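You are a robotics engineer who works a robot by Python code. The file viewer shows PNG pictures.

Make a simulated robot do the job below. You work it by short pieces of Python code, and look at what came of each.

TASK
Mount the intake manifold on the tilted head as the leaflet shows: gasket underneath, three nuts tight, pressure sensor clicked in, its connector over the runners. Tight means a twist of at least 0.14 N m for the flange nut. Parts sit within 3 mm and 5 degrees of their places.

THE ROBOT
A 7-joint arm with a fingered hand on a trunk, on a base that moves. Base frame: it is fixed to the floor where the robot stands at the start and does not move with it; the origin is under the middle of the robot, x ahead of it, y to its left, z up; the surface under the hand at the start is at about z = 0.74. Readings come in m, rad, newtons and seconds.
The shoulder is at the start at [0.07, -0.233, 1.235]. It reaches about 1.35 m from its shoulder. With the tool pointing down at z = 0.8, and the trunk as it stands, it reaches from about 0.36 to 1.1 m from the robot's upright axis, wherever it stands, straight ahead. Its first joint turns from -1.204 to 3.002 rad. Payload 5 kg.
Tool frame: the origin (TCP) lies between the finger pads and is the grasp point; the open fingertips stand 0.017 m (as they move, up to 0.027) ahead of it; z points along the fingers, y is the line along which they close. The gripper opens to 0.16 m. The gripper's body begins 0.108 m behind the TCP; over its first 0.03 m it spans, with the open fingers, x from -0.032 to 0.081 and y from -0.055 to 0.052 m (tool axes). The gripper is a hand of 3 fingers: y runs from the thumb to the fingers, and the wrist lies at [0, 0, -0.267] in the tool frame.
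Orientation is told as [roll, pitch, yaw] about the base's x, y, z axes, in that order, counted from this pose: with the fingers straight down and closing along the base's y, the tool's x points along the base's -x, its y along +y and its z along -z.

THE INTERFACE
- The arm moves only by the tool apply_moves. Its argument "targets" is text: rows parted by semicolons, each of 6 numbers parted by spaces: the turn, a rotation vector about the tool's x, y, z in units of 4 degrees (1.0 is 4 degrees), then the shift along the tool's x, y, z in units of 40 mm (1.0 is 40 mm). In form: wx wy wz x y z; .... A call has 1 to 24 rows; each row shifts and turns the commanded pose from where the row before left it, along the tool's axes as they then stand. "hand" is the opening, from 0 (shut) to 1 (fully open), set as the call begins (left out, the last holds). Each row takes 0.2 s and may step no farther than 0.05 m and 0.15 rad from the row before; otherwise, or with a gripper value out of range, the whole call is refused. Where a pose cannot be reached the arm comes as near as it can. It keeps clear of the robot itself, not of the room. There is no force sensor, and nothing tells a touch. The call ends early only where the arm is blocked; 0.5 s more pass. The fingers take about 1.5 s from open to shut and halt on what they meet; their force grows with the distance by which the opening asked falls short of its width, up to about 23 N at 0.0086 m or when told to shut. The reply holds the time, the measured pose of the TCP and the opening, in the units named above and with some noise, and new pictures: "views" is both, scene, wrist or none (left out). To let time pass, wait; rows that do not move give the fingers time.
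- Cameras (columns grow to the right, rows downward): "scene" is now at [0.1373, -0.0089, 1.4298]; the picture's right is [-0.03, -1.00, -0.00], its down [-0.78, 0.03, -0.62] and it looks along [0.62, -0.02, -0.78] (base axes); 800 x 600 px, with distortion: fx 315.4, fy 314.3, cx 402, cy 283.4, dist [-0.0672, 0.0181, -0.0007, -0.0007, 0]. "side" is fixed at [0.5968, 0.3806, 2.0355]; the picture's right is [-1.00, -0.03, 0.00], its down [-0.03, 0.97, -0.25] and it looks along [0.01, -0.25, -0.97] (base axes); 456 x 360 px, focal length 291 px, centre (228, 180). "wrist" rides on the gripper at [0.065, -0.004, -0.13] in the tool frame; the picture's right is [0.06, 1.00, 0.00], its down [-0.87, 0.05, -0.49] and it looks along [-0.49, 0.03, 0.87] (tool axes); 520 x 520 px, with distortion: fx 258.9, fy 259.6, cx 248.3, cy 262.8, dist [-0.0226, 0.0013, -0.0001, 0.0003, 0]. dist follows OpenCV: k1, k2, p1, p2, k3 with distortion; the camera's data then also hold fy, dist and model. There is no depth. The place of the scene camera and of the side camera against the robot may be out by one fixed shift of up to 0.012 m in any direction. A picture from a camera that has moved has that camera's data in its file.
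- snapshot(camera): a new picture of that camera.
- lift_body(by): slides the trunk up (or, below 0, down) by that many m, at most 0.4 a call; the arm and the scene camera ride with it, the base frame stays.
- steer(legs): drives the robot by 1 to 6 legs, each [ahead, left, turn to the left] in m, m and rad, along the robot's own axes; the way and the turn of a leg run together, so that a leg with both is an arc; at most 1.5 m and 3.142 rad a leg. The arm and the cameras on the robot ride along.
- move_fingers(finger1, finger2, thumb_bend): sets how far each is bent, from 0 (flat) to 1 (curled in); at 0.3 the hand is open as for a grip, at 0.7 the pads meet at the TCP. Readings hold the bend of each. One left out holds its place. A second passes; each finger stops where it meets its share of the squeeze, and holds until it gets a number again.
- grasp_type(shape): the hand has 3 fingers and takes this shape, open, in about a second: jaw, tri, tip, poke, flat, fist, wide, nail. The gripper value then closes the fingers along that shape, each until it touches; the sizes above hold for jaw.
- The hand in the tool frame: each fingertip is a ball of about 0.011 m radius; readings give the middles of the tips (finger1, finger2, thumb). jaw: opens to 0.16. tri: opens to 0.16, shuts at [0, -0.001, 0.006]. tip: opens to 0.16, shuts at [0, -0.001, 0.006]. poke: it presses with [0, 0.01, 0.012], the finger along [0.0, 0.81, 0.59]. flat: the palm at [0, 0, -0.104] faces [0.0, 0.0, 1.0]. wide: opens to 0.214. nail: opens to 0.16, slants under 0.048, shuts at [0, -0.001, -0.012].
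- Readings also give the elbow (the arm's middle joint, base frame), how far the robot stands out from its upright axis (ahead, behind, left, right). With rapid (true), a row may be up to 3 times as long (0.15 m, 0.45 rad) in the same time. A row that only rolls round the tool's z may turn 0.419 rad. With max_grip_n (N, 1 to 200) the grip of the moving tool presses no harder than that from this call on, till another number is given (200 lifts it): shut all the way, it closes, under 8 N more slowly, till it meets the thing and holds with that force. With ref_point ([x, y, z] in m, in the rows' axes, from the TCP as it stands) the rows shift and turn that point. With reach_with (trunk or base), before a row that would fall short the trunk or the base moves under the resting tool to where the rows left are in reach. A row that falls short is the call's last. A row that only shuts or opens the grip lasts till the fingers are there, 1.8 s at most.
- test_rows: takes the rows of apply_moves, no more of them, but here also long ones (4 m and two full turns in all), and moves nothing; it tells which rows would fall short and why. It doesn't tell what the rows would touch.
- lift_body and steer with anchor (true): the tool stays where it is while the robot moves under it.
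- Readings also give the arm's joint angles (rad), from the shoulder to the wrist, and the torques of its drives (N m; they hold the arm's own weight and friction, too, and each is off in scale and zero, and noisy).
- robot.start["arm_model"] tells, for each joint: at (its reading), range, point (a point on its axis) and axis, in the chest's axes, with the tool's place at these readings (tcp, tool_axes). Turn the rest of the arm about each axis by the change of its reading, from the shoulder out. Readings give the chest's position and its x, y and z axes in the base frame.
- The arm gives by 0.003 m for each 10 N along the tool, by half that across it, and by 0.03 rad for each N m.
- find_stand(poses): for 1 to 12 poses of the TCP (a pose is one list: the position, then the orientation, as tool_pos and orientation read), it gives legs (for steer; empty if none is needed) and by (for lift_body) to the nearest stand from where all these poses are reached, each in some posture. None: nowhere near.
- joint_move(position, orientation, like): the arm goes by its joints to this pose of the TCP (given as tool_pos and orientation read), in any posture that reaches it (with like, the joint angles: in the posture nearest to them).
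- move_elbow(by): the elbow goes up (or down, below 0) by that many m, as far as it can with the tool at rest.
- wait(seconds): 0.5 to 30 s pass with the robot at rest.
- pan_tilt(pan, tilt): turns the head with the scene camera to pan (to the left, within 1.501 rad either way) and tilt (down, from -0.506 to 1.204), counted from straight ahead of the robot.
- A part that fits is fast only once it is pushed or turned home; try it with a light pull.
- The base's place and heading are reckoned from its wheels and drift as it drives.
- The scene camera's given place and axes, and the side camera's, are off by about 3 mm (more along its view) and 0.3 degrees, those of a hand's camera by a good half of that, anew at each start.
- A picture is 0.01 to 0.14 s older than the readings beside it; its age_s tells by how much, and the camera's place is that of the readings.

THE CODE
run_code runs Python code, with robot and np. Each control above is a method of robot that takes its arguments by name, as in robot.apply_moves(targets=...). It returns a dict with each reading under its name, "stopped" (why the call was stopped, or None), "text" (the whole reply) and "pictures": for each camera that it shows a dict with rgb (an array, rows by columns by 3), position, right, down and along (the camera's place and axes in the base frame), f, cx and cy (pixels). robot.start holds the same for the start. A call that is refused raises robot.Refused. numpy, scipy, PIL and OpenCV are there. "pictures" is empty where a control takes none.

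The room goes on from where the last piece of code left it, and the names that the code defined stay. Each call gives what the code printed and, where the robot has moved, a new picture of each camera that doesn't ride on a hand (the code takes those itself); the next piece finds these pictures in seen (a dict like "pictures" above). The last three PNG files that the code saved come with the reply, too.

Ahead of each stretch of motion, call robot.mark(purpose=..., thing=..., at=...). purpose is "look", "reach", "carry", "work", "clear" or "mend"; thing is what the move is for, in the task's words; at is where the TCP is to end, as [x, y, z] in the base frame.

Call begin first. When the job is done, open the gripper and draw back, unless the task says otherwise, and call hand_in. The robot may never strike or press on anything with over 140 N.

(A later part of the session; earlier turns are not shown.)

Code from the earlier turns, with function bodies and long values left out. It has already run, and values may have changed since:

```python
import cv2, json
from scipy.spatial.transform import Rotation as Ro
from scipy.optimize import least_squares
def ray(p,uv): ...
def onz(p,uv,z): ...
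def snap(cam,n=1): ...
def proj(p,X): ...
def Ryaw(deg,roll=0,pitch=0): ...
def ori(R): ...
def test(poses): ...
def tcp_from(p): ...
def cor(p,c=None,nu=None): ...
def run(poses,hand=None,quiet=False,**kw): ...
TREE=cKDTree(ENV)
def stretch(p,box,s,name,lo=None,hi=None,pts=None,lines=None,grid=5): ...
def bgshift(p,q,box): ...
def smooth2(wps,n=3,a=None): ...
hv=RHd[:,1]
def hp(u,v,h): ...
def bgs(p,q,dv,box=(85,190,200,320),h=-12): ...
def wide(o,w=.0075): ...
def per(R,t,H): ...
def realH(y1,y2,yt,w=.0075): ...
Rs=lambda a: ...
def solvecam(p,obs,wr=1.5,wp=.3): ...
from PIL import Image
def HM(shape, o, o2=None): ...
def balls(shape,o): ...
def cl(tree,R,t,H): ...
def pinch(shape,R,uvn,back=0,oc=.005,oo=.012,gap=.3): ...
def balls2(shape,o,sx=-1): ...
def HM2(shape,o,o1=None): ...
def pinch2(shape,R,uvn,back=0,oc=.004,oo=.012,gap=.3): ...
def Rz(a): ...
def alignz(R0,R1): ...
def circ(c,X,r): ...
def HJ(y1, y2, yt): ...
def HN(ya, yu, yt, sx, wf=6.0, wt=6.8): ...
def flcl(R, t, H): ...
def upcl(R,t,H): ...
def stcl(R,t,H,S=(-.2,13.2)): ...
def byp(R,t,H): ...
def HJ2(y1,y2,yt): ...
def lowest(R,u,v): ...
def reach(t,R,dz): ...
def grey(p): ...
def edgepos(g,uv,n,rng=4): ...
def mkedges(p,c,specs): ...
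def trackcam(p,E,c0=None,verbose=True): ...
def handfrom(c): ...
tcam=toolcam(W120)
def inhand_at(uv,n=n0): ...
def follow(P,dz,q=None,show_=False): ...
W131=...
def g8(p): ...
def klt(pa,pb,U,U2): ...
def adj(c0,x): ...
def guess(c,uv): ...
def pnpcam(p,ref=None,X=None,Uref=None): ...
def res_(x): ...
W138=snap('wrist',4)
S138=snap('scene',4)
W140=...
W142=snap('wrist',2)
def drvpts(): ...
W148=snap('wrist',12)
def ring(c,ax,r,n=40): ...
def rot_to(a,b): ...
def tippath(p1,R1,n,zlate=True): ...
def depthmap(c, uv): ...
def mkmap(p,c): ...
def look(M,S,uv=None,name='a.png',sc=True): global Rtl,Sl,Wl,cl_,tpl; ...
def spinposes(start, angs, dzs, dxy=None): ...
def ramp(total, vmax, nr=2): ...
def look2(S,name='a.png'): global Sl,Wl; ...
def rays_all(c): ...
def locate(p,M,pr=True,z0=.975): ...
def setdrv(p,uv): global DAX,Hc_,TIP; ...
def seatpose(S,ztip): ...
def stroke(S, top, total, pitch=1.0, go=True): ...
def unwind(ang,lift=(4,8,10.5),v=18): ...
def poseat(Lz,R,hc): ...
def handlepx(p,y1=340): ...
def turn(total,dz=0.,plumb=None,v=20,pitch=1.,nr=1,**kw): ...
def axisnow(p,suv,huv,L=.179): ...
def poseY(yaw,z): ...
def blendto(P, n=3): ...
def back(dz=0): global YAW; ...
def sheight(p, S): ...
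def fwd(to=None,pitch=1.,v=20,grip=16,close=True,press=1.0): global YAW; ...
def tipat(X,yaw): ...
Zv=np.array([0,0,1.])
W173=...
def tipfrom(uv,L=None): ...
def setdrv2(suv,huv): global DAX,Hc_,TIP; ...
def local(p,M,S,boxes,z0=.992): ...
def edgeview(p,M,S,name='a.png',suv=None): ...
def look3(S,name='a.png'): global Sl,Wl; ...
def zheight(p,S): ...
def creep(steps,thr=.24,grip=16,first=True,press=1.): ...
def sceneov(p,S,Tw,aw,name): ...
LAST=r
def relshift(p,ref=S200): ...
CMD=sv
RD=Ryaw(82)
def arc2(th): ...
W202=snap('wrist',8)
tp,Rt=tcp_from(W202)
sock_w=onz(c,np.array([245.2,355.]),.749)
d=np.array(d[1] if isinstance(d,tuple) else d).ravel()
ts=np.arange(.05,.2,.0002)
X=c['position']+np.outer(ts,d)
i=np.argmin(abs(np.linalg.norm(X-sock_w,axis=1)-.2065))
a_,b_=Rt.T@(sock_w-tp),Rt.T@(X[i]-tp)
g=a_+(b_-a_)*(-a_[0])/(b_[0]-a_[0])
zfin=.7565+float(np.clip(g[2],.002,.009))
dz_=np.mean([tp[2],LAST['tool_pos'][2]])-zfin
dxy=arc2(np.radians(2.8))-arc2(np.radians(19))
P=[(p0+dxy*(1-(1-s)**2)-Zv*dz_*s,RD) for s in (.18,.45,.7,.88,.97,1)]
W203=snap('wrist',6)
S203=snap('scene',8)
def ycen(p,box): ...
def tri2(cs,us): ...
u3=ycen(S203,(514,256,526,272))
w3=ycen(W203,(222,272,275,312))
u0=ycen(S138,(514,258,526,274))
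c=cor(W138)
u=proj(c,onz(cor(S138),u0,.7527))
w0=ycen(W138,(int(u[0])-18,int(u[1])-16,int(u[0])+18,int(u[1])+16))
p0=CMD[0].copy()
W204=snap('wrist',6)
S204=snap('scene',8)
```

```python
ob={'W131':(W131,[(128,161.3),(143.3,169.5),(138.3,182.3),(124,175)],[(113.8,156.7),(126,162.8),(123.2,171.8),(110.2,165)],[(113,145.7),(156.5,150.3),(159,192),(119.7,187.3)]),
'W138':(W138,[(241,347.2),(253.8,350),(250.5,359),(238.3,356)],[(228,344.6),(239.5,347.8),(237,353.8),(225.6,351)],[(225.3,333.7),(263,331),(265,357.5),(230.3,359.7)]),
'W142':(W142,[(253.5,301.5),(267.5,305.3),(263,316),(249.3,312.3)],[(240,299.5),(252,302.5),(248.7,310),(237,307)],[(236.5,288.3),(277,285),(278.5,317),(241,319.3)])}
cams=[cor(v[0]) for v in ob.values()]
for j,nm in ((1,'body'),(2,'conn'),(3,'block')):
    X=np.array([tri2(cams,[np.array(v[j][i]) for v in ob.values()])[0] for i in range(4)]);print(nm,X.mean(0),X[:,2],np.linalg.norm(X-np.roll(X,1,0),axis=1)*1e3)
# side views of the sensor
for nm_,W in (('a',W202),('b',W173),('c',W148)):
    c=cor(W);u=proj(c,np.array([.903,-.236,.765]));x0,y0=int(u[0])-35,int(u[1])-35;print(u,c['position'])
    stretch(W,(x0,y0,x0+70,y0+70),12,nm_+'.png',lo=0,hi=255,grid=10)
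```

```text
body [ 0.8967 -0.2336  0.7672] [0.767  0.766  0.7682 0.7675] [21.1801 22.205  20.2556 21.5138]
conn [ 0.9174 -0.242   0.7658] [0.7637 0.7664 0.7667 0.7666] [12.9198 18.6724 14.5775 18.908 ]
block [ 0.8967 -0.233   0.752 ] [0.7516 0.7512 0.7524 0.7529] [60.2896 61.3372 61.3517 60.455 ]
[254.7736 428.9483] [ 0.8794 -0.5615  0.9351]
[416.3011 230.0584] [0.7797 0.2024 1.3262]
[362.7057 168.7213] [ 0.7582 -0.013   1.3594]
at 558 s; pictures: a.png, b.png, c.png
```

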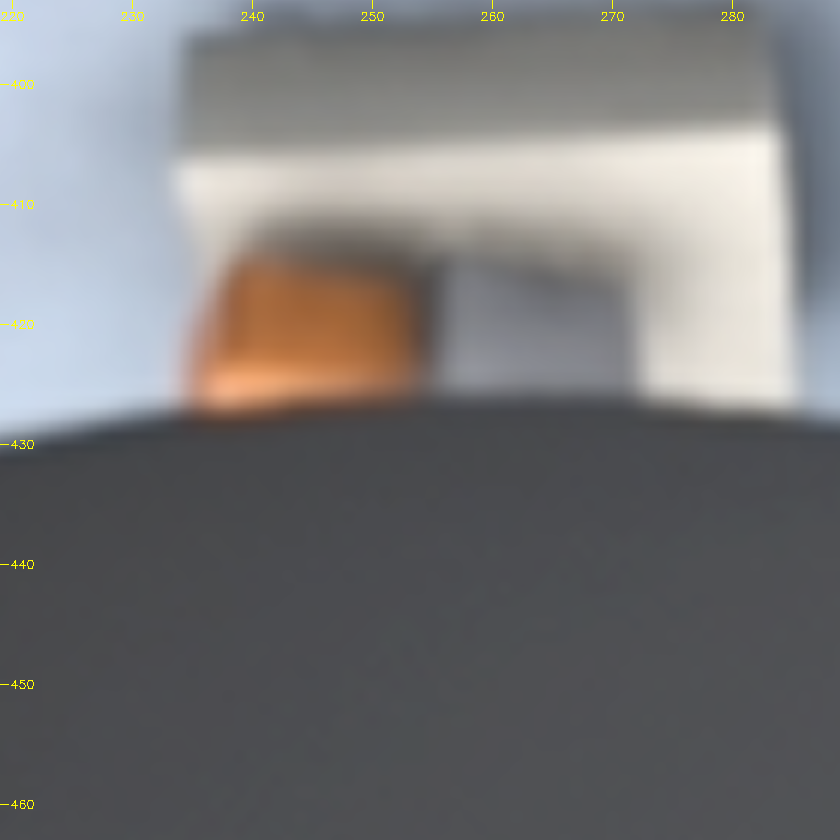

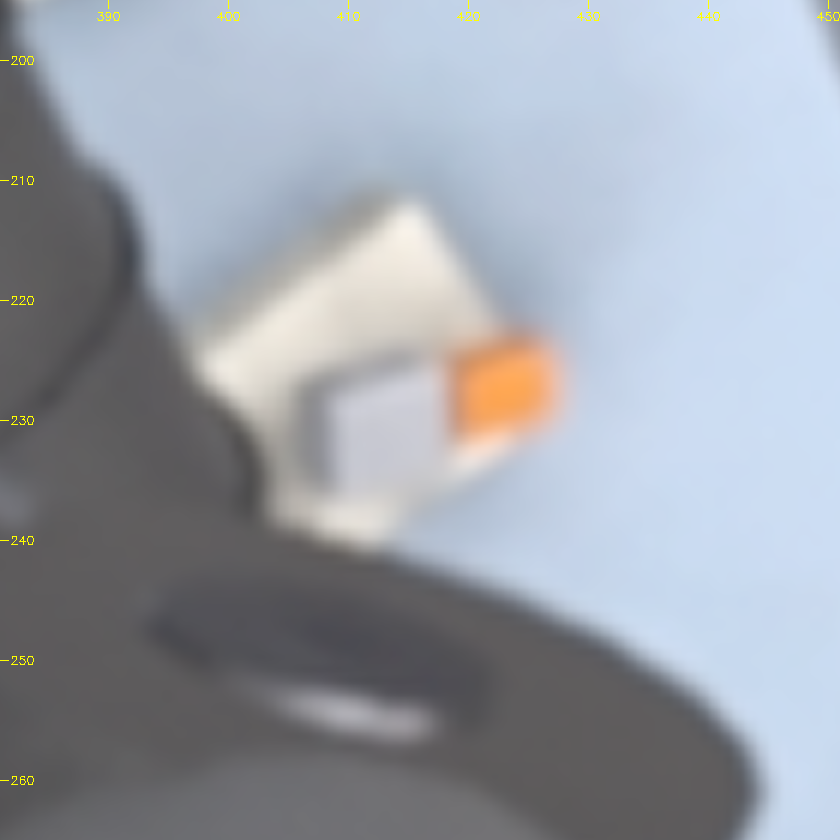

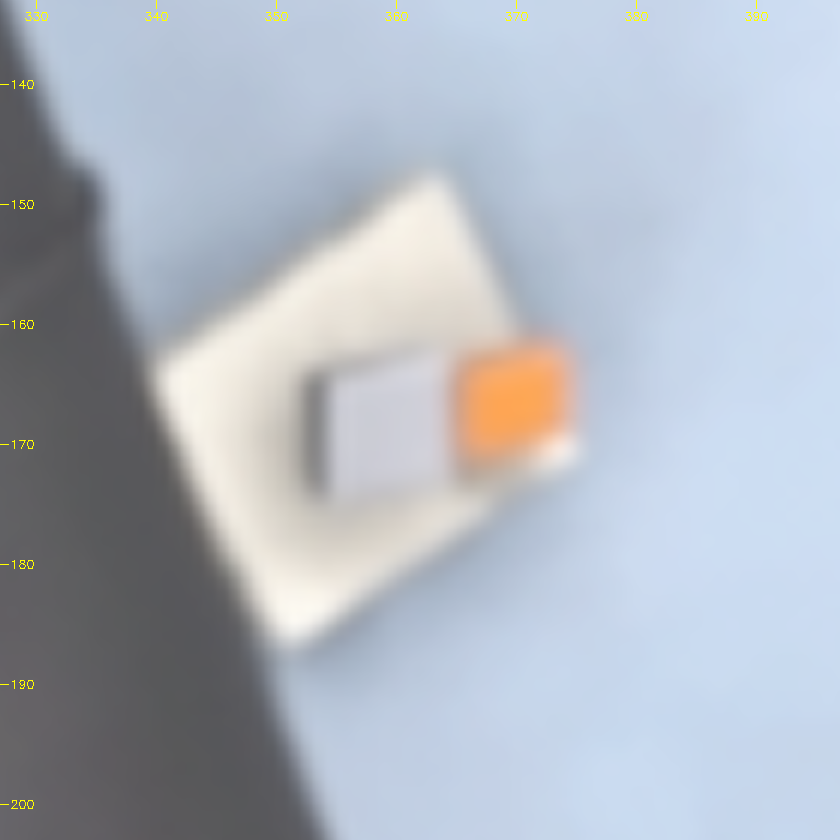

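```python
Xb=np.array([tri2(cams,[np.array(v[1][i]) for v in ob.values()])[0] for i in range(4)]);Xc=np.array([tri2(cams,[np.array(v[2][i]) for v in ob.values()])[0] for i in range(4)])
e=(Xb[0]-Xb[1])+(Xb[3]-Xb[2])+(Xc[0]-Xc[1])+(Xc[3]-Xc[2]);azS=np.degrees(np.arctan2(e[1],e[0]));print(azS)
SEN=np.array([.8967,-.2333,.752]);yawS=azS+186.3
OFF9=np.array([.002,.005,-.004])
RS_=Ryaw(yawS);eS=np.array([np.cos(np.radians(azS)),np.sin(np.radians(azS)),0])
hovS=(SEN+eS*.0075+Zv*(.0175+.038)+OFF9,RS_)
p0=CMD[0].copy()
wps=[(p0+Zv*.04,RD),(np.array([.895,-.42,.845]),Ryaw(105)),(np.array([.905,-.29,.845]),Ryaw(148)),hovS]
P=smooth2(wps,16);Hj=HJ2(32,32,33)
print(len(P),[round(cl(TREE,R_,p_-OFF9,Hj)[0]) for p_,R_ in P],[round(p_[2],3) for p_,R_ in P[:5]],[round(np.linalg.norm((p_-p0)[:2])*1e3,1) for p_,R_ in P[:5]])
qn=np.array(LAST['joint angles']);o=follow(P,.2);print(o[-1][0].round(2),max(x[1] for x in o),min(x[2] for x in o))
robot.mark(purpose='reach',thing='pressure sensor',at=[float(x) for x in hovS[0]])
r=run(P,hand=.042/.16)
W205=snap('wrist',10)
Image.fromarray(cv2.resize(W205['rgb'].astype(np.uint8),None,fx=2,fy=2,interpolation=cv2.INTER_CUBIC)).save('a.png')
u=proj(cor(W205),SEN+eS*.008+Zv*.01);x0,y0=int(u[0])-45,int(u[1])-50
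stretch(W205,(x0,y0,x0+90,y0+100),11,'b.png',lo=0,hi=255,grid=10)
```

```text
-21.526792493284738
16 [237, 234, 231, 212, 187, 165, 149, 135, 121, 107, 95, 84, 76, 73, 71, 71] [np.float64(0.761), np.float64(0.781), np.float64(0.802), np.float64(0.824), np.float64(0.84)] [np.float64(0.0), np.float64(0.0), np.float64(1.5), np.float64(22.5), np.float64(54.8)]
[ 1.45  0.44 -1.99  1.14 -1.09  0.09 -2.13] 8.352113293798212e-16 0.11070487141289241
t 561.7 pos [0.9036, -0.2378, 0.8093] ori [ -0.11   0.17 164.27] w 0.0414 stopped None
  err mm [-2.1 -6.7  5.8] deg [ 0.06 -0.2  -0.51] q [1.555, 0.421, -2.196, 1.222, -0.96, 0.182, -2.004]
  tips [[0.0149, 0.0323, 0.0078], [-0.0148, 0.032, 0.0068], [-0.0003, -0.0332, 0.005]] tq [58.53, 1.12, 14.78, -3.15, 0.06, 0.18, 0.07]
at 562 s; pictures: scene, side, a.png, b.png
```

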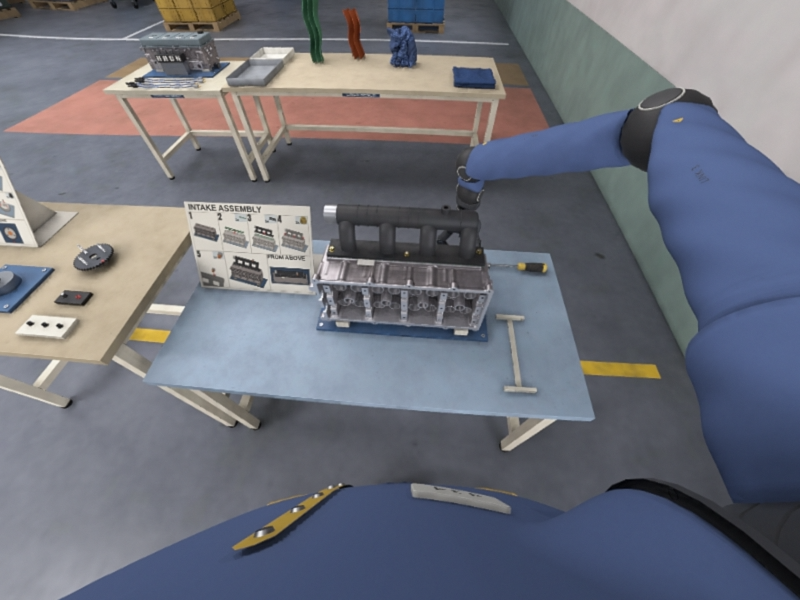

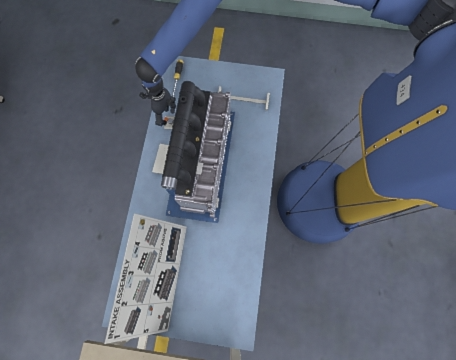

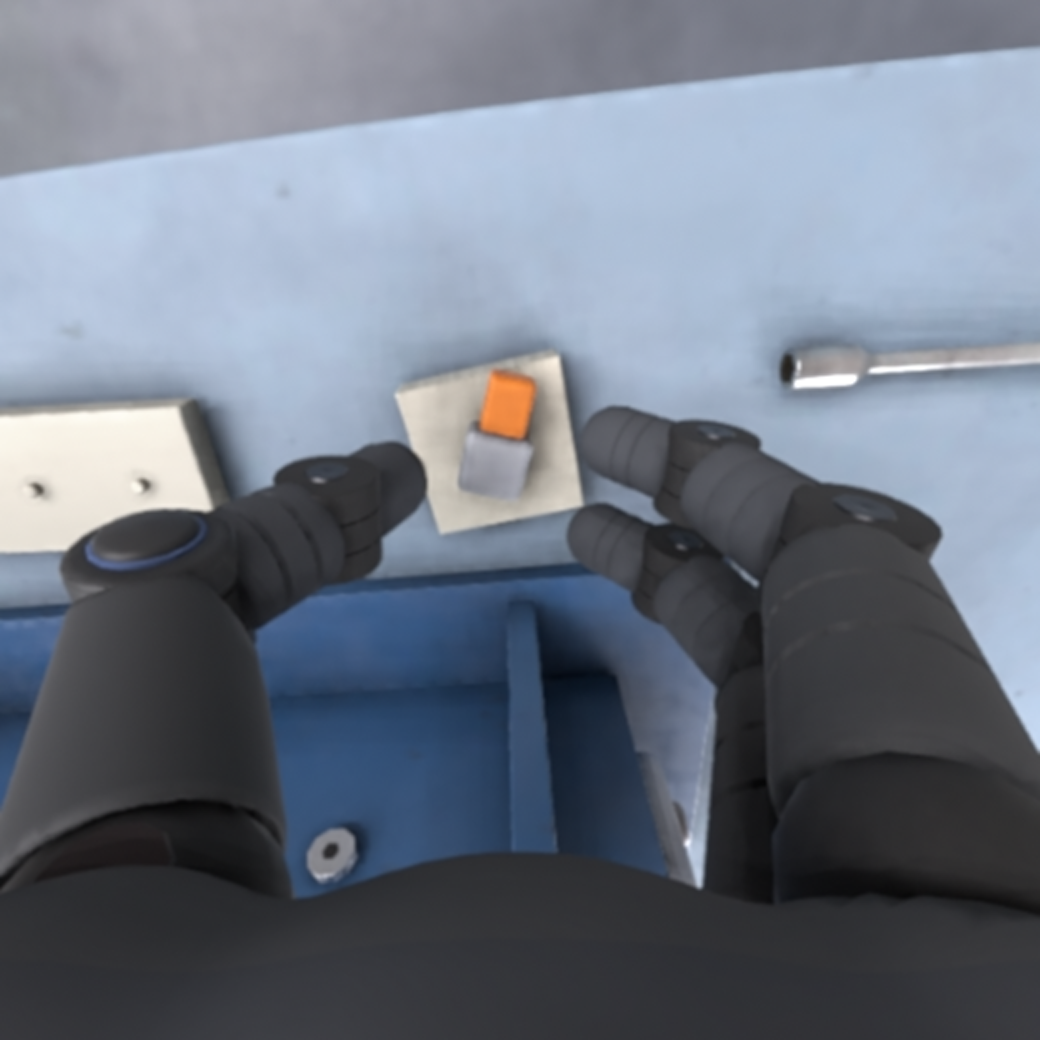

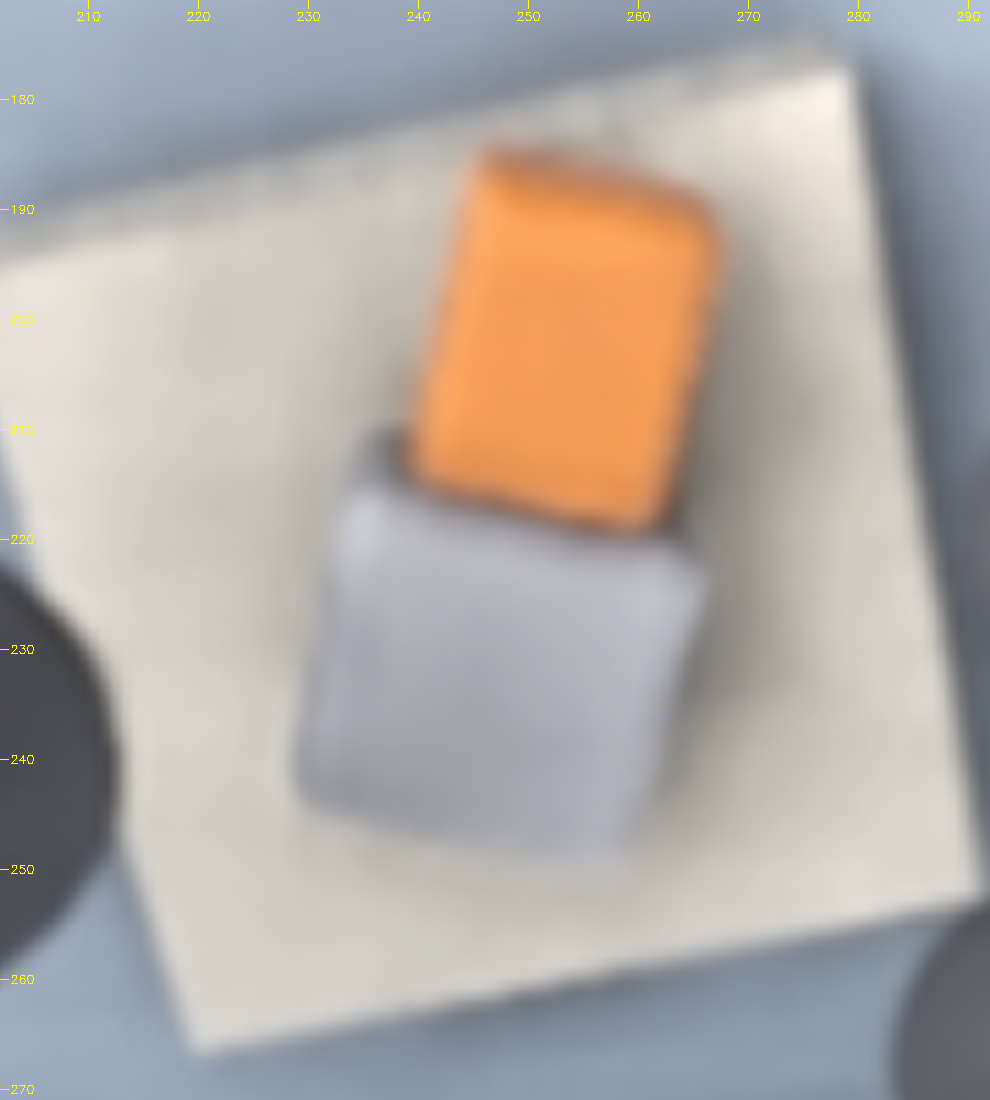

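```python
ob['W205']=(W205,[(266.6,221.3),(258.6,250.6),(228,244.6),(232.8,214.3)],[(268,191),(262,219.5),(238.8,215.5),(245,186.5)],[(279.3,177),(291.5,252.7),(219.3,267),(197.5,196.5)])
def rectp(c,az,a,b,z,off=0):
    e=np.array([np.cos(az),np.sin(az),0]);f=np.array([-e[1],e[0],0]);C=np.array([c[0],c[1],z])+e*off
    return np.array([C+e*a/2*i+f*b/2*j for i,j in ((1,-1),(-1,-1),(-1,1),(1,1))])
def resS(x):
    R_=[];cb=x[:2]*1e-3;blk=rectp(x[8:10]*1e-3,x[10],x[11]*1e-3,x[11]*1e-3,.752)
    bd=rectp(cb,x[2],x[3]*1e-3,x[4]*1e-3,.752+x[5]*1e-3);cn=rectp(cb,x[2],x[6]*1e-3,x[7]*1e-3,.752+x[12]*1e-3,(x[3]+x[6])/2*1e-3)
    for i,v in enumerate(ob.values()):
        d=x[13+6*i:19+6*i];c=adj(cor(v[0]),d)
        R_+=[((proj(c,bd)-v[1])/.5).ravel(),((proj(c,cn)-v[2])/.8).ravel(),((proj(c,blk)-v[3])/.35).ravel(),d[:3]/1.2,d[3:]/.2]
    return np.concatenate(R_)
x0=np.r_[896.7,-233.3,np.radians(-21.5),22,20,15,19,14,896.7,-233,np.radians(-6),61,14,np.zeros(24)]
s=least_squares(resS,x0,loss='soft_l1');xS=s.x;print(xS[:13].round(2),np.degrees(xS[[2,10]]),xS[13:].reshape(4,6).round(2),np.abs(s.fun).mean())
c205=adj(cor(W205),xS[-6:]);tpl,Rtl=handfrom(c205);print(tpl,(CMD[0]-tpl)*1e3,np.degrees(ori(Rtl)))
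SEN=np.r_[xS[:2]*1e-3,.752];azS=np.degrees(xS[2]);print('spigot in tool',Rtl.T@(SEN-tpl)*1e3)
L=[(proj(c205,np.vstack([r_,r_[:1]])),col) for r_,col in ((rectp(SEN,xS[2],xS[3]*1e-3,xS[4]*1e-3,.752+xS[5]*1e-3),(255,0,0)),(rectp(SEN,xS[2],xS[3]*1e-3,xS[4]*1e-3,.752),(0,0,255)),(rectp(SEN,xS[2],xS[6]*1e-3,xS[7]*1e-3,.752+xS[12]*1e-3,(xS[3]+xS[6])/2*1e-3),(0,255,0)),(rectp(xS[8:10]*1e-3,xS[10],xS[11]*1e-3,xS[11]*1e-3,.752),(255,0,255)),(rectp(xS[8:10]*1e-3,xS[10],xS[11]*1e-3,xS[11]*1e-3,.740),(255,255,0)))]
stretch(W205,(190,165,300,275),9,'b.png',lo=0,hi=255,grid=10,lines=L)
```

```text
[ 897.22 -234.03   -0.41   23.17   22.91   14.89   20.15   15.57  896.86 -233.76    0.01   60.91   13.86] [-23.591   0.806] [[-0.18 -0.42 -0.18 -0.11  0.07 -0.03]
 [ 0.26  0.12 -0.1  -0.04 -0.02 -0.08]
 [ 0.12  0.01  0.18 -0.02 -0.01 -0.07]
 [-0.2   0.27  0.2   0.02  0.01  0.09]] 0.531673202188441
[ 0.9053 -0.2374  0.8084] [ 0.3482  6.3621 -4.9457] [ -0.2695   0.2073 164.5001]
spigot in tool [-8.9252 -0.828  56.4183]
at 562 s; pictures: b.png
```

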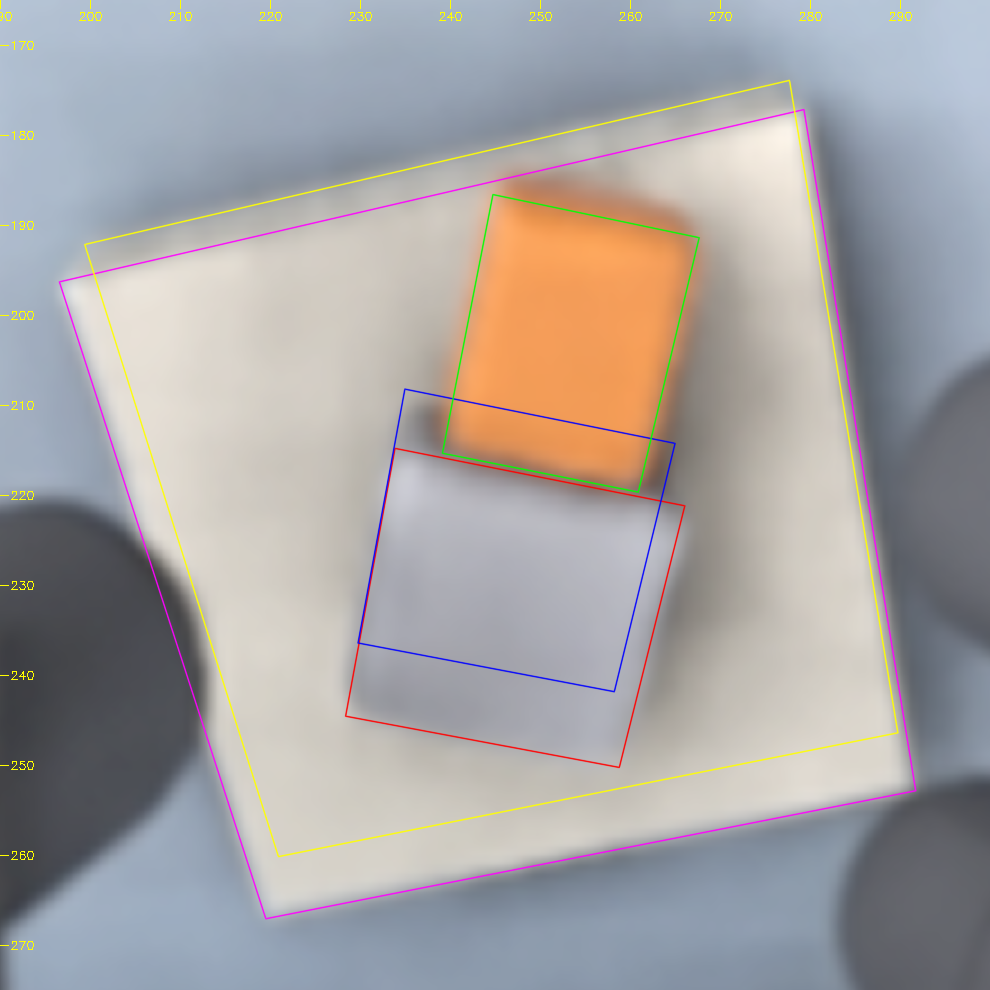

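```python
dR=Ro.from_rotvec([0,0,np.radians(-1.0)]).as_matrix();Rn_=dR@Rtl
SPT=np.array([-.0075,.0007,.0176])
tpn=SEN-Rn_@SPT;pc=CMD[0]+tpn-tpl;Rc_=dR@CMD[1];p0=CMD[0].copy();d=pc-p0;print(d*1e3)
P=[(p0+d*np.array([min(1,s*2.5),min(1,s*2.5),s]),Rc_) for s in (.14,.42,.7,.88,.97,1)]
robot.mark(purpose='reach',thing='pressure sensor',at=[float(x) for x in pc])
r=run(P,hand=.034/.16)
W206=snap('wrist',10)
def senlines(c,S,az,tilt=None):
    return [(proj(c,np.vstack([r_,r_[:1]])),col) for r_,col in ((rectp(S,az,xS[3]*1e-3,xS[4]*1e-3,S[2]+xS[5]*1e-3),(255,0,0)),(rectp(S,az,xS[3]*1e-3,xS[4]*1e-3,S[2]),(0,0,255)),(rectp(S,az,xS[6]*1e-3,xS[7]*1e-3,S[2]+xS[12]*1e-3,(xS[3]+xS[6])/2*1e-3),(0,255,0)))]
c=dict(cor(W206));c['position']=c['position']+c205['position']-cor(W205)['position']
blk=rectp(xS[8:10]*1e-3,xS[10],xS[11]*1e-3,xS[11]*1e-3,.752)
stretch(W206,(175,175,325,305),8,'a.png',lo=0,hi=255,grid=10,lines=senlines(c,SEN,xS[2])+[(proj(c,np.vstack([blk,blk[:1]])),(255,0,255))])
```

```text
[ -0.8063   1.864  -38.8156]
t 563.4 pos [0.9051, -0.2366, 0.7714] ori [ -0.29   0.11 163.41] w 0.0327 stopped None
  err mm [ 0.2 -7.4  6.7] deg [ 0.24 -0.19 -0.37] q [1.503, 0.398, -2.197, 1.161, -0.932, 0.18, -2.007]
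  tips [[0.0144, 0.0272, 0.0077], [-0.0149, 0.027, 0.0062], [-0.0003, -0.0278, 0.0055]] tq [52.87, 1.2, 12.25, -2.66, 0.69, -0.12, 0.04]
at 563 s; pictures: scene, side, a.png
```

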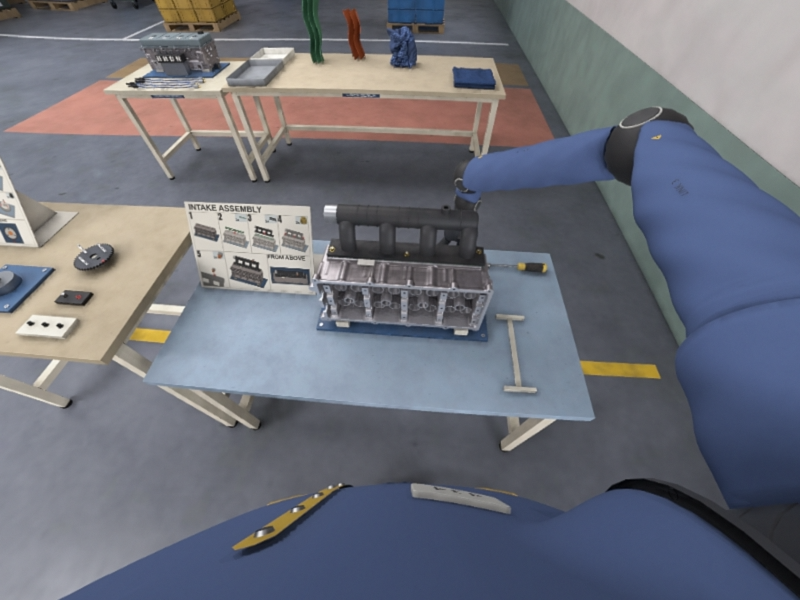

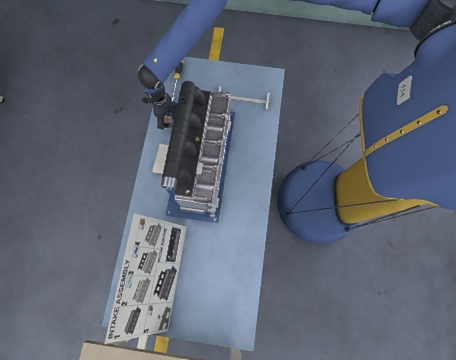

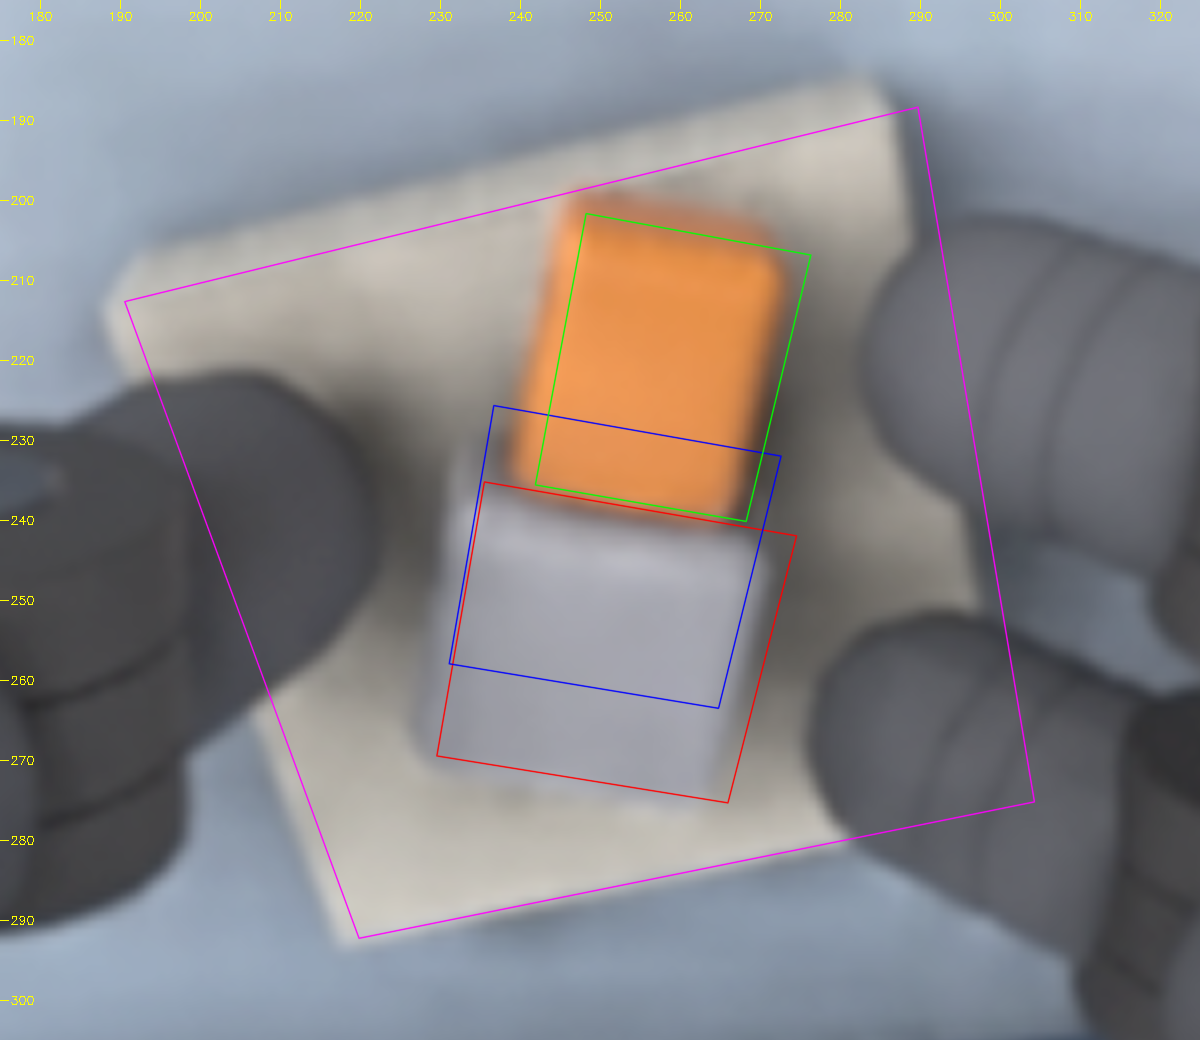

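```python
p0,R0=CMD[0].copy(),CMD[1].copy()
r=run([(p0+Zv*.0014,R0)]*3,hand=0,max_grip_n=7)
W207=snap('wrist',10)
Image.fromarray(np.hstack([stretch(W,(190,175,315,305),6,None,lo=0,hi=255,grid=10) for W in (W206,W207)])).save('a.png')
```

```text
t 564.5 pos [0.9058, -0.2345, 0.7726] ori [ -0.34   0.06 163.46] w 0.0224 stopped None
  err mm [ 0.9 -5.3  6.5] deg [ 0.31 -0.15 -0.31] q [1.504, 0.4, -2.196, 1.166, -0.93, 0.178, -2.005]
  tips [[0.0147, 0.0262, 0.0061], [-0.0152, 0.021, 0.0061], [-0.0002, -0.0199, 0.0043]] tq [54.22, 2.34, 12.14, -2.63, -0.11, 0.08, 0.07]
at 565 s; pictures: scene, side, a.png
```

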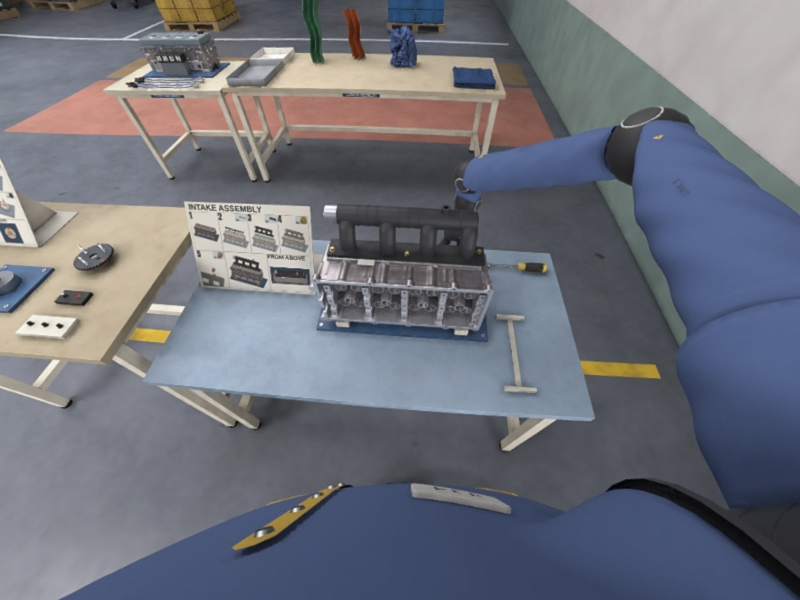

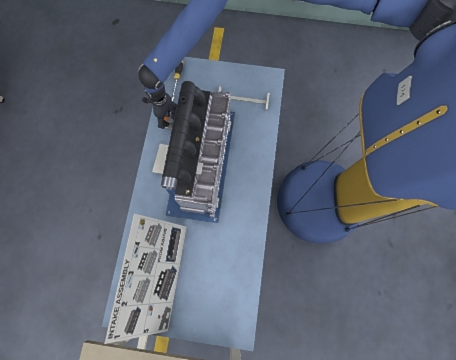

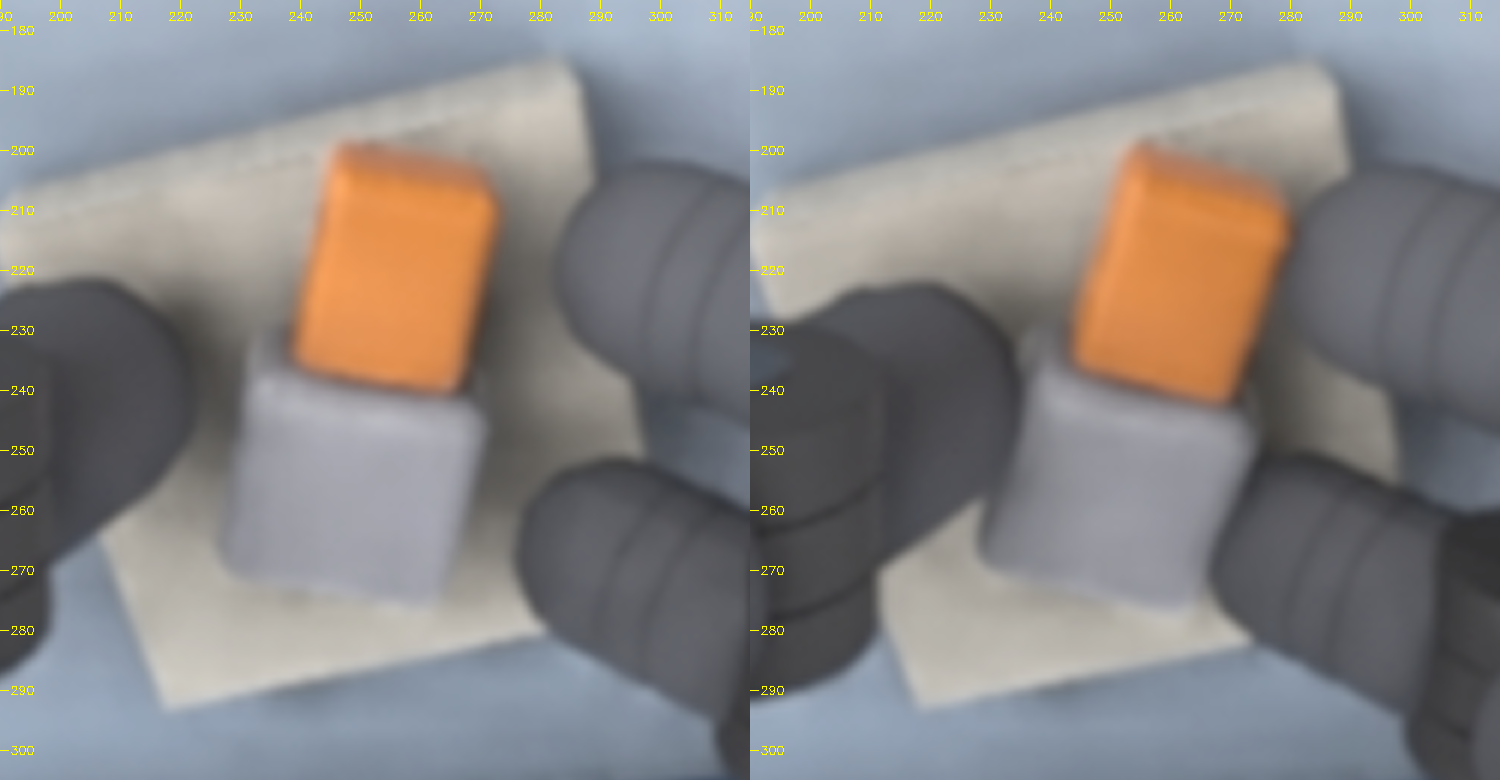

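```python
p0,R0=CMD[0].copy(),CMD[1].copy()
robot.mark(purpose='carry',thing='pressure sensor',at=[float(x) for x in p0+Zv*.035])
r=run([(p0+Zv*z*1e-3,R0) for z in (1.5,3.5,7,12,19,28,35)])
W208=snap('wrist',10)
Image.fromarray(np.hstack([stretch(W,(190,175,315,305),6,None,lo=0,hi=255,grid=10) for W in (W207,W208)])).save('a.png')
S208=snap('scene',12);stretch(S208,(425,215,485,275),14,'b.png',lo=5,hi=180)
```

```text
t 566.4 pos [0.9048, -0.2355, 0.8057] ori [ -0.17   0.23 163.46] w 0.0217 stopped None
  err mm [-0.1 -6.3  4.6] deg [ 0.1  -0.27 -0.31] q [1.546, 0.422, -2.187, 1.218, -0.963, 0.175, -1.991]
  tips [[0.0151, 0.0236, 0.0062], [-0.0152, 0.021, 0.0061], [0.0006, -0.0184, 0.0039]] tq [58.37, 0.81, 14.58, -3.23, 0.02, 0.16, 0.01]
at 566 s; pictures: scene, side, a.png, b.png
```

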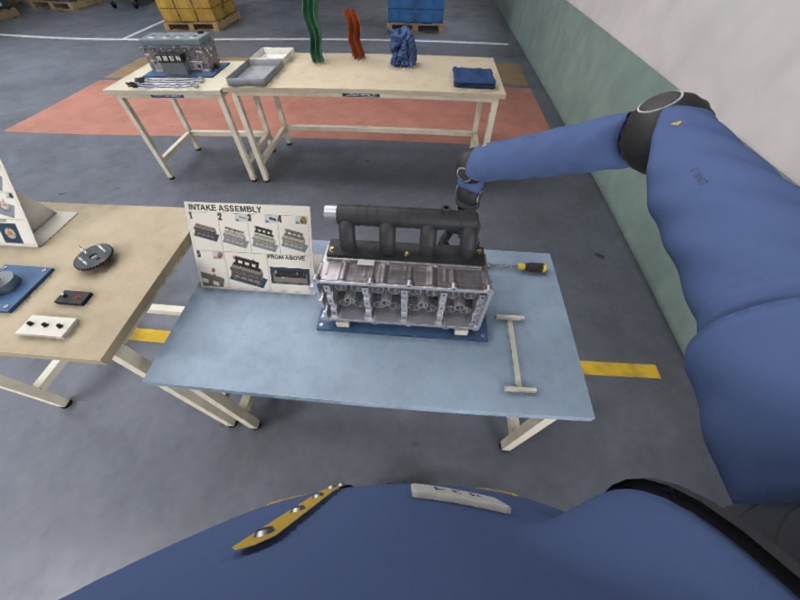

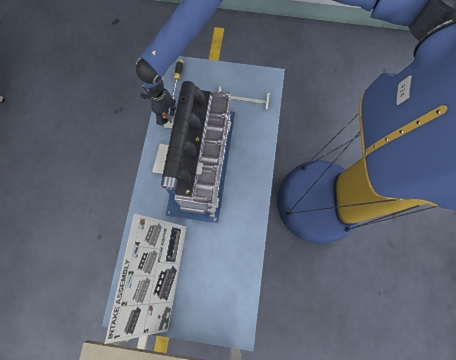

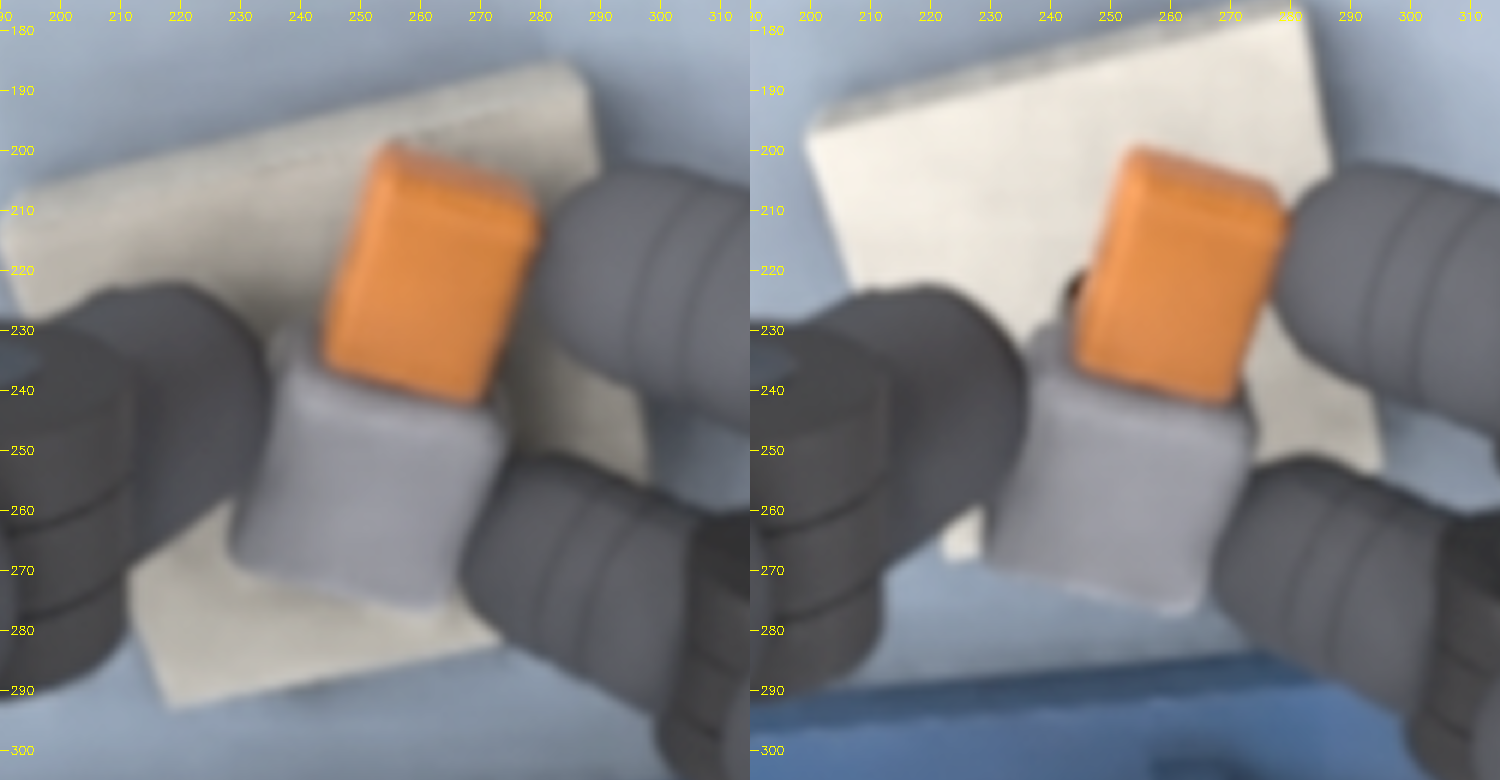

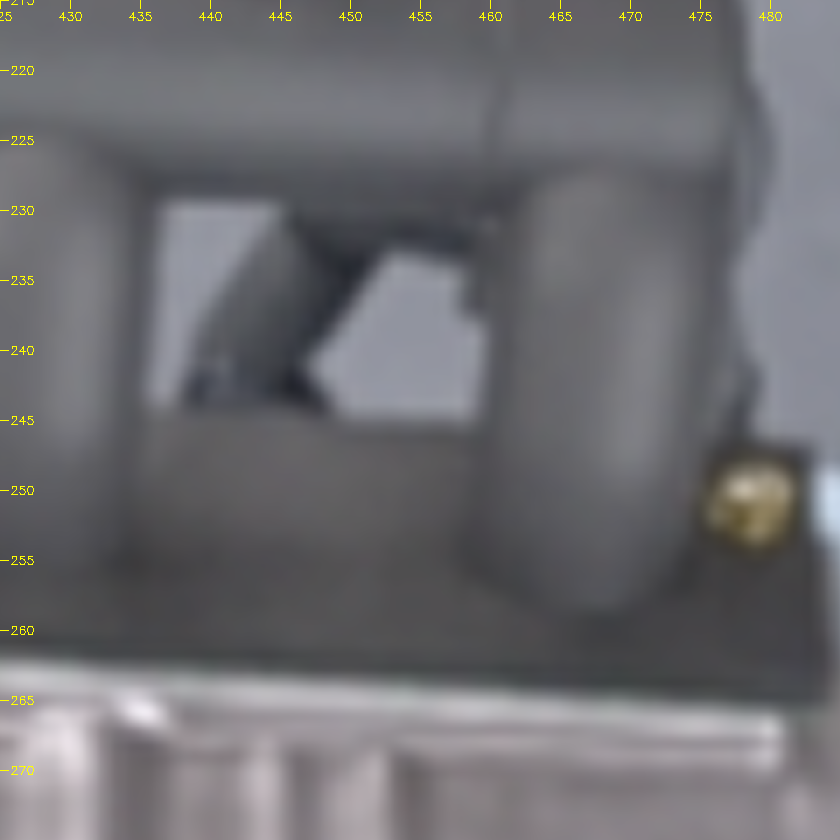

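```python
A_,B_,H_,CL,CW,CH=xS[3]*1e-3,xS[4]*1e-3,xS[5]*1e-3,xS[6]*1e-3,xS[7]*1e-3,xS[12]*1e-3
# sensor frame: x to the connector, z DOWN (as the tool), origin at the body's underside on the spigot axis
BT_=np.array([[A_/2,B_/2,-H_],[-A_/2,B_/2,-H_],[-A_/2,-B_/2,-H_],[A_/2,-B_/2,-H_]])
CT_=np.array([[A_/2+CL,CW/2,-CH],[A_/2,CW/2,-CH],[A_/2,-CW/2,-CH],[A_/2+CL,-CW/2,-CH]])
def senfit(bp,cp,z0=18.5,sz=.7,st=1.5):
    def f(x):
        R=Ro.from_rotvec(np.radians(x[3:])).as_matrix();t=x[:3]*1e-3
        return np.r_[((proj(tcam,BT_@R.T+t)-bp)/.6).ravel(),((proj(tcam,CT_@R.T+t)-cp)/.6).ravel(),(x[2]-z0)/sz,x[3:5]/st]
    s=least_squares(f,np.array([-7.5,0,18.5,0,0,10.]),loss='soft_l1');print('sensor in hand',s.x.round(2),np.abs(s.fun).mean().round(2))
    return s.x[:3]*1e-3,Ro.from_rotvec(np.radians(s.x[3:])).as_matrix()
def senl(t,R,c=None):
    c=tcam if c is None else c;B0=BT_*[1,1,0]
    return [(proj(c,np.vstack([Q,Q[:1]])@R.T+t),col) for Q,col in ((BT_,(255,0,0)),(B0,(0,0,255)),(CT_,(0,255,0)))]
ST,SRt=senfit(np.array([(275.3,245),(264.3,278.3),(227.8,269.3),(237.3,235.5)]),np.array([(281,209),(270,243.3),(243.3,236),(253.5,201.7)]))
stretch(W208,(205,185,305,295),9,'a.png',lo=0,hi=255,grid=10,lines=senl(ST,SRt))
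BOSS=hp(92.7,-40.5,0);BOSS[2]=1.117;print(BOSS)
# goal attitude: connector along +v, upright
RSEN=np.c_[hv,np.cross(-Zv,hv),-Zv];RB_=RSEN@SRt.T;print(np.degrees(ori(RB_)))
OFF9=np.array([.001,.005,-.004])
hovB=(BOSS+Zv*.034-hv*.036-RB_@ST+OFF9,RB_);print(hovB[0])
p0=CMD[0].copy()
wps=[(np.array([.918,-.228,.90]),Ryaw(135)),(np.array([.925,-.205,1.04]),Ryaw(85)),(np.array([.90,-.175,1.175]),Ryaw(35)),hovB]
P=smooth2(wps,22);Hj=HJ2(24,21,20);Hs_=np.array([[-.0075,0,.018,.017,0],[-.0075,0,.028,.008,1],[.015,.004,.011,.012,2]])
print(len(P),[round(cl(TREE,R_,p_-OFF9,Hj)[0]) for p_,R_ in P],[round(cl(TREE,R_,p_-OFF9,Hs_)[0]) for p_,R_ in P])
qn=np.array(LAST['joint angles']);o=follow(P,.2);print(o[-1][0].round(2),max(x[1] for x in o),min(x[2] for x in o),[round(x[0][5],2) for x in o])
```

```text
sensor in hand [-8.17  2.   18.26 -0.23 -0.72 11.84] 0.43
[ 0.775  -0.1477  1.117 ]
[-0.1542  0.7401  5.3895]
[ 0.8041 -0.1494  1.1654]
23 [72, 74, 77, 81, 77, 76, 75, 70, 64, 58, 57, 59, 67, 77, 87, 92, 96, 91, 74, 52, 39, 35, 34] [229, 220, 205, 188, 173, 161, 152, 146, 141, 131, 123, 114, 107, 104, 105, 108, 108, 99, 80, 55, 38, 29, 24]
[ 2.07  0.46 -2.17  1.7  -1.16  0.4   1.09] 6.378074797773551e-16 0.11033410345553847 [np.float64(0.09), np.float64(0.09), np.float64(0.11), np.float64(0.14), np.float64(0.16), np.float64(0.19), np.float64(0.21), np.float64(0.24), np.float64(0.27), np.float64(0.29), np.float64(0.32), np.float64(0.35), np.float64(0.38), np.float64(0.41), np.float64(0.45), np.float64(0.47), np.float64(0.48), np.float64(0.48), np.float64(0.47), np.float64(0.44), np.float64(0.42), np.float64(0.41), np.float64(0.4)]
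at 566 s; pictures: a.png
```

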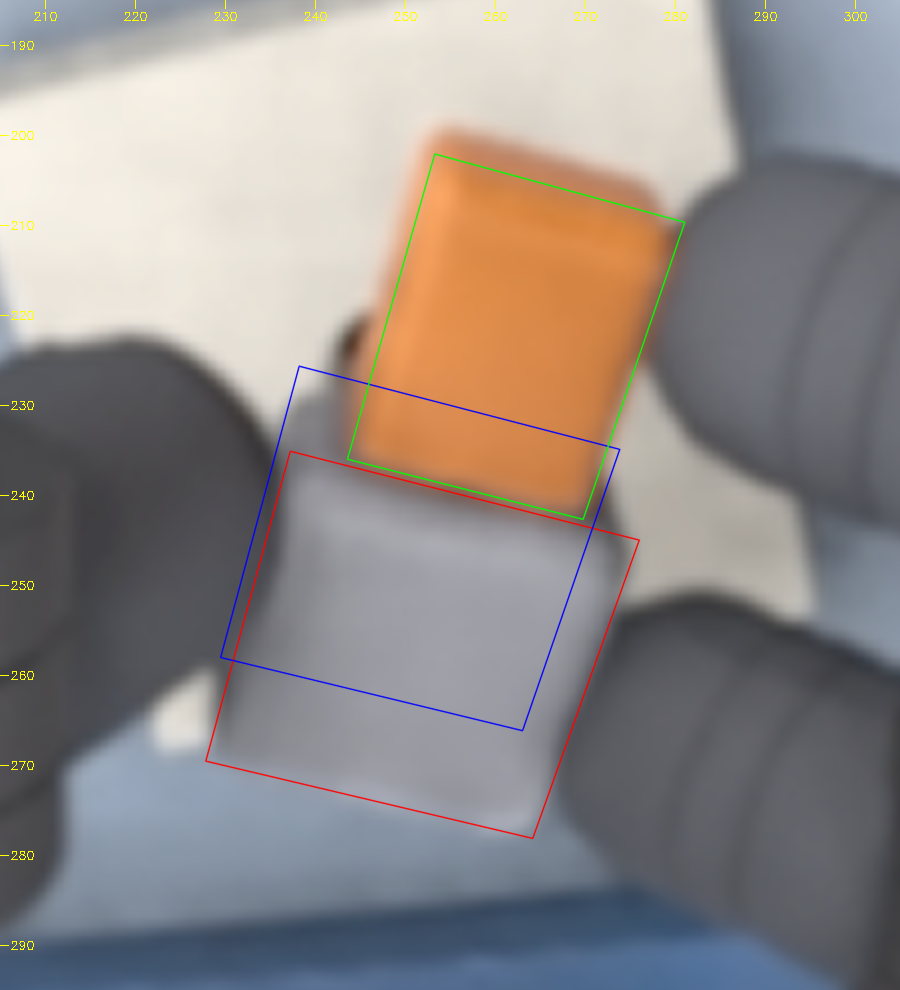

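```python
r=test(P)
robot.mark(purpose='carry',thing='pressure sensor to its boss',at=[float(x) for x in hovB[0]])
r=run(P)
W209=snap('wrist',12);S209=snap('scene',24)
Image.fromarray(cv2.resize(W209['rgb'].astype(np.uint8),None,fx=2,fy=2,interpolation=cv2.INTER_CUBIC)).save('a.png')
stretch(W209,(205,150,305,295),8,'b.png',lo=0,hi=220,grid=10,lines=senl(ST,SRt))
stretch(S209,(420,170,470,225),18,'c.png',lo=5,hi=200)
```

```text
every row is in reach
fingertips at the last pose, as now bent (base frame): [[0.785, -0.133, 1.163], [0.815, -0.133, 1.163], [0.803, -0.174, 1.165]]
t 572.1 pos [0.8017, -0.1559, 1.1681] ori [-0.17  0.63  5.21] w 0.0202 stopped None
  err mm [-2.4 -6.5  2.7] deg [-0.01 -0.11 -0.18] q [2.023, 0.503, -2.07, 1.714, -1.257, 0.353, 1.073]
  tips [[0.0152, 0.0231, 0.0051], [-0.015, 0.0199, 0.0061], [0.0001, -0.0195, 0.005]] tq [51.59, -3.67, 18.15, -4.9, 0.14, 0.12, 0.09]
at 572 s; pictures: scene, side, a.png, b.png, c.png
```

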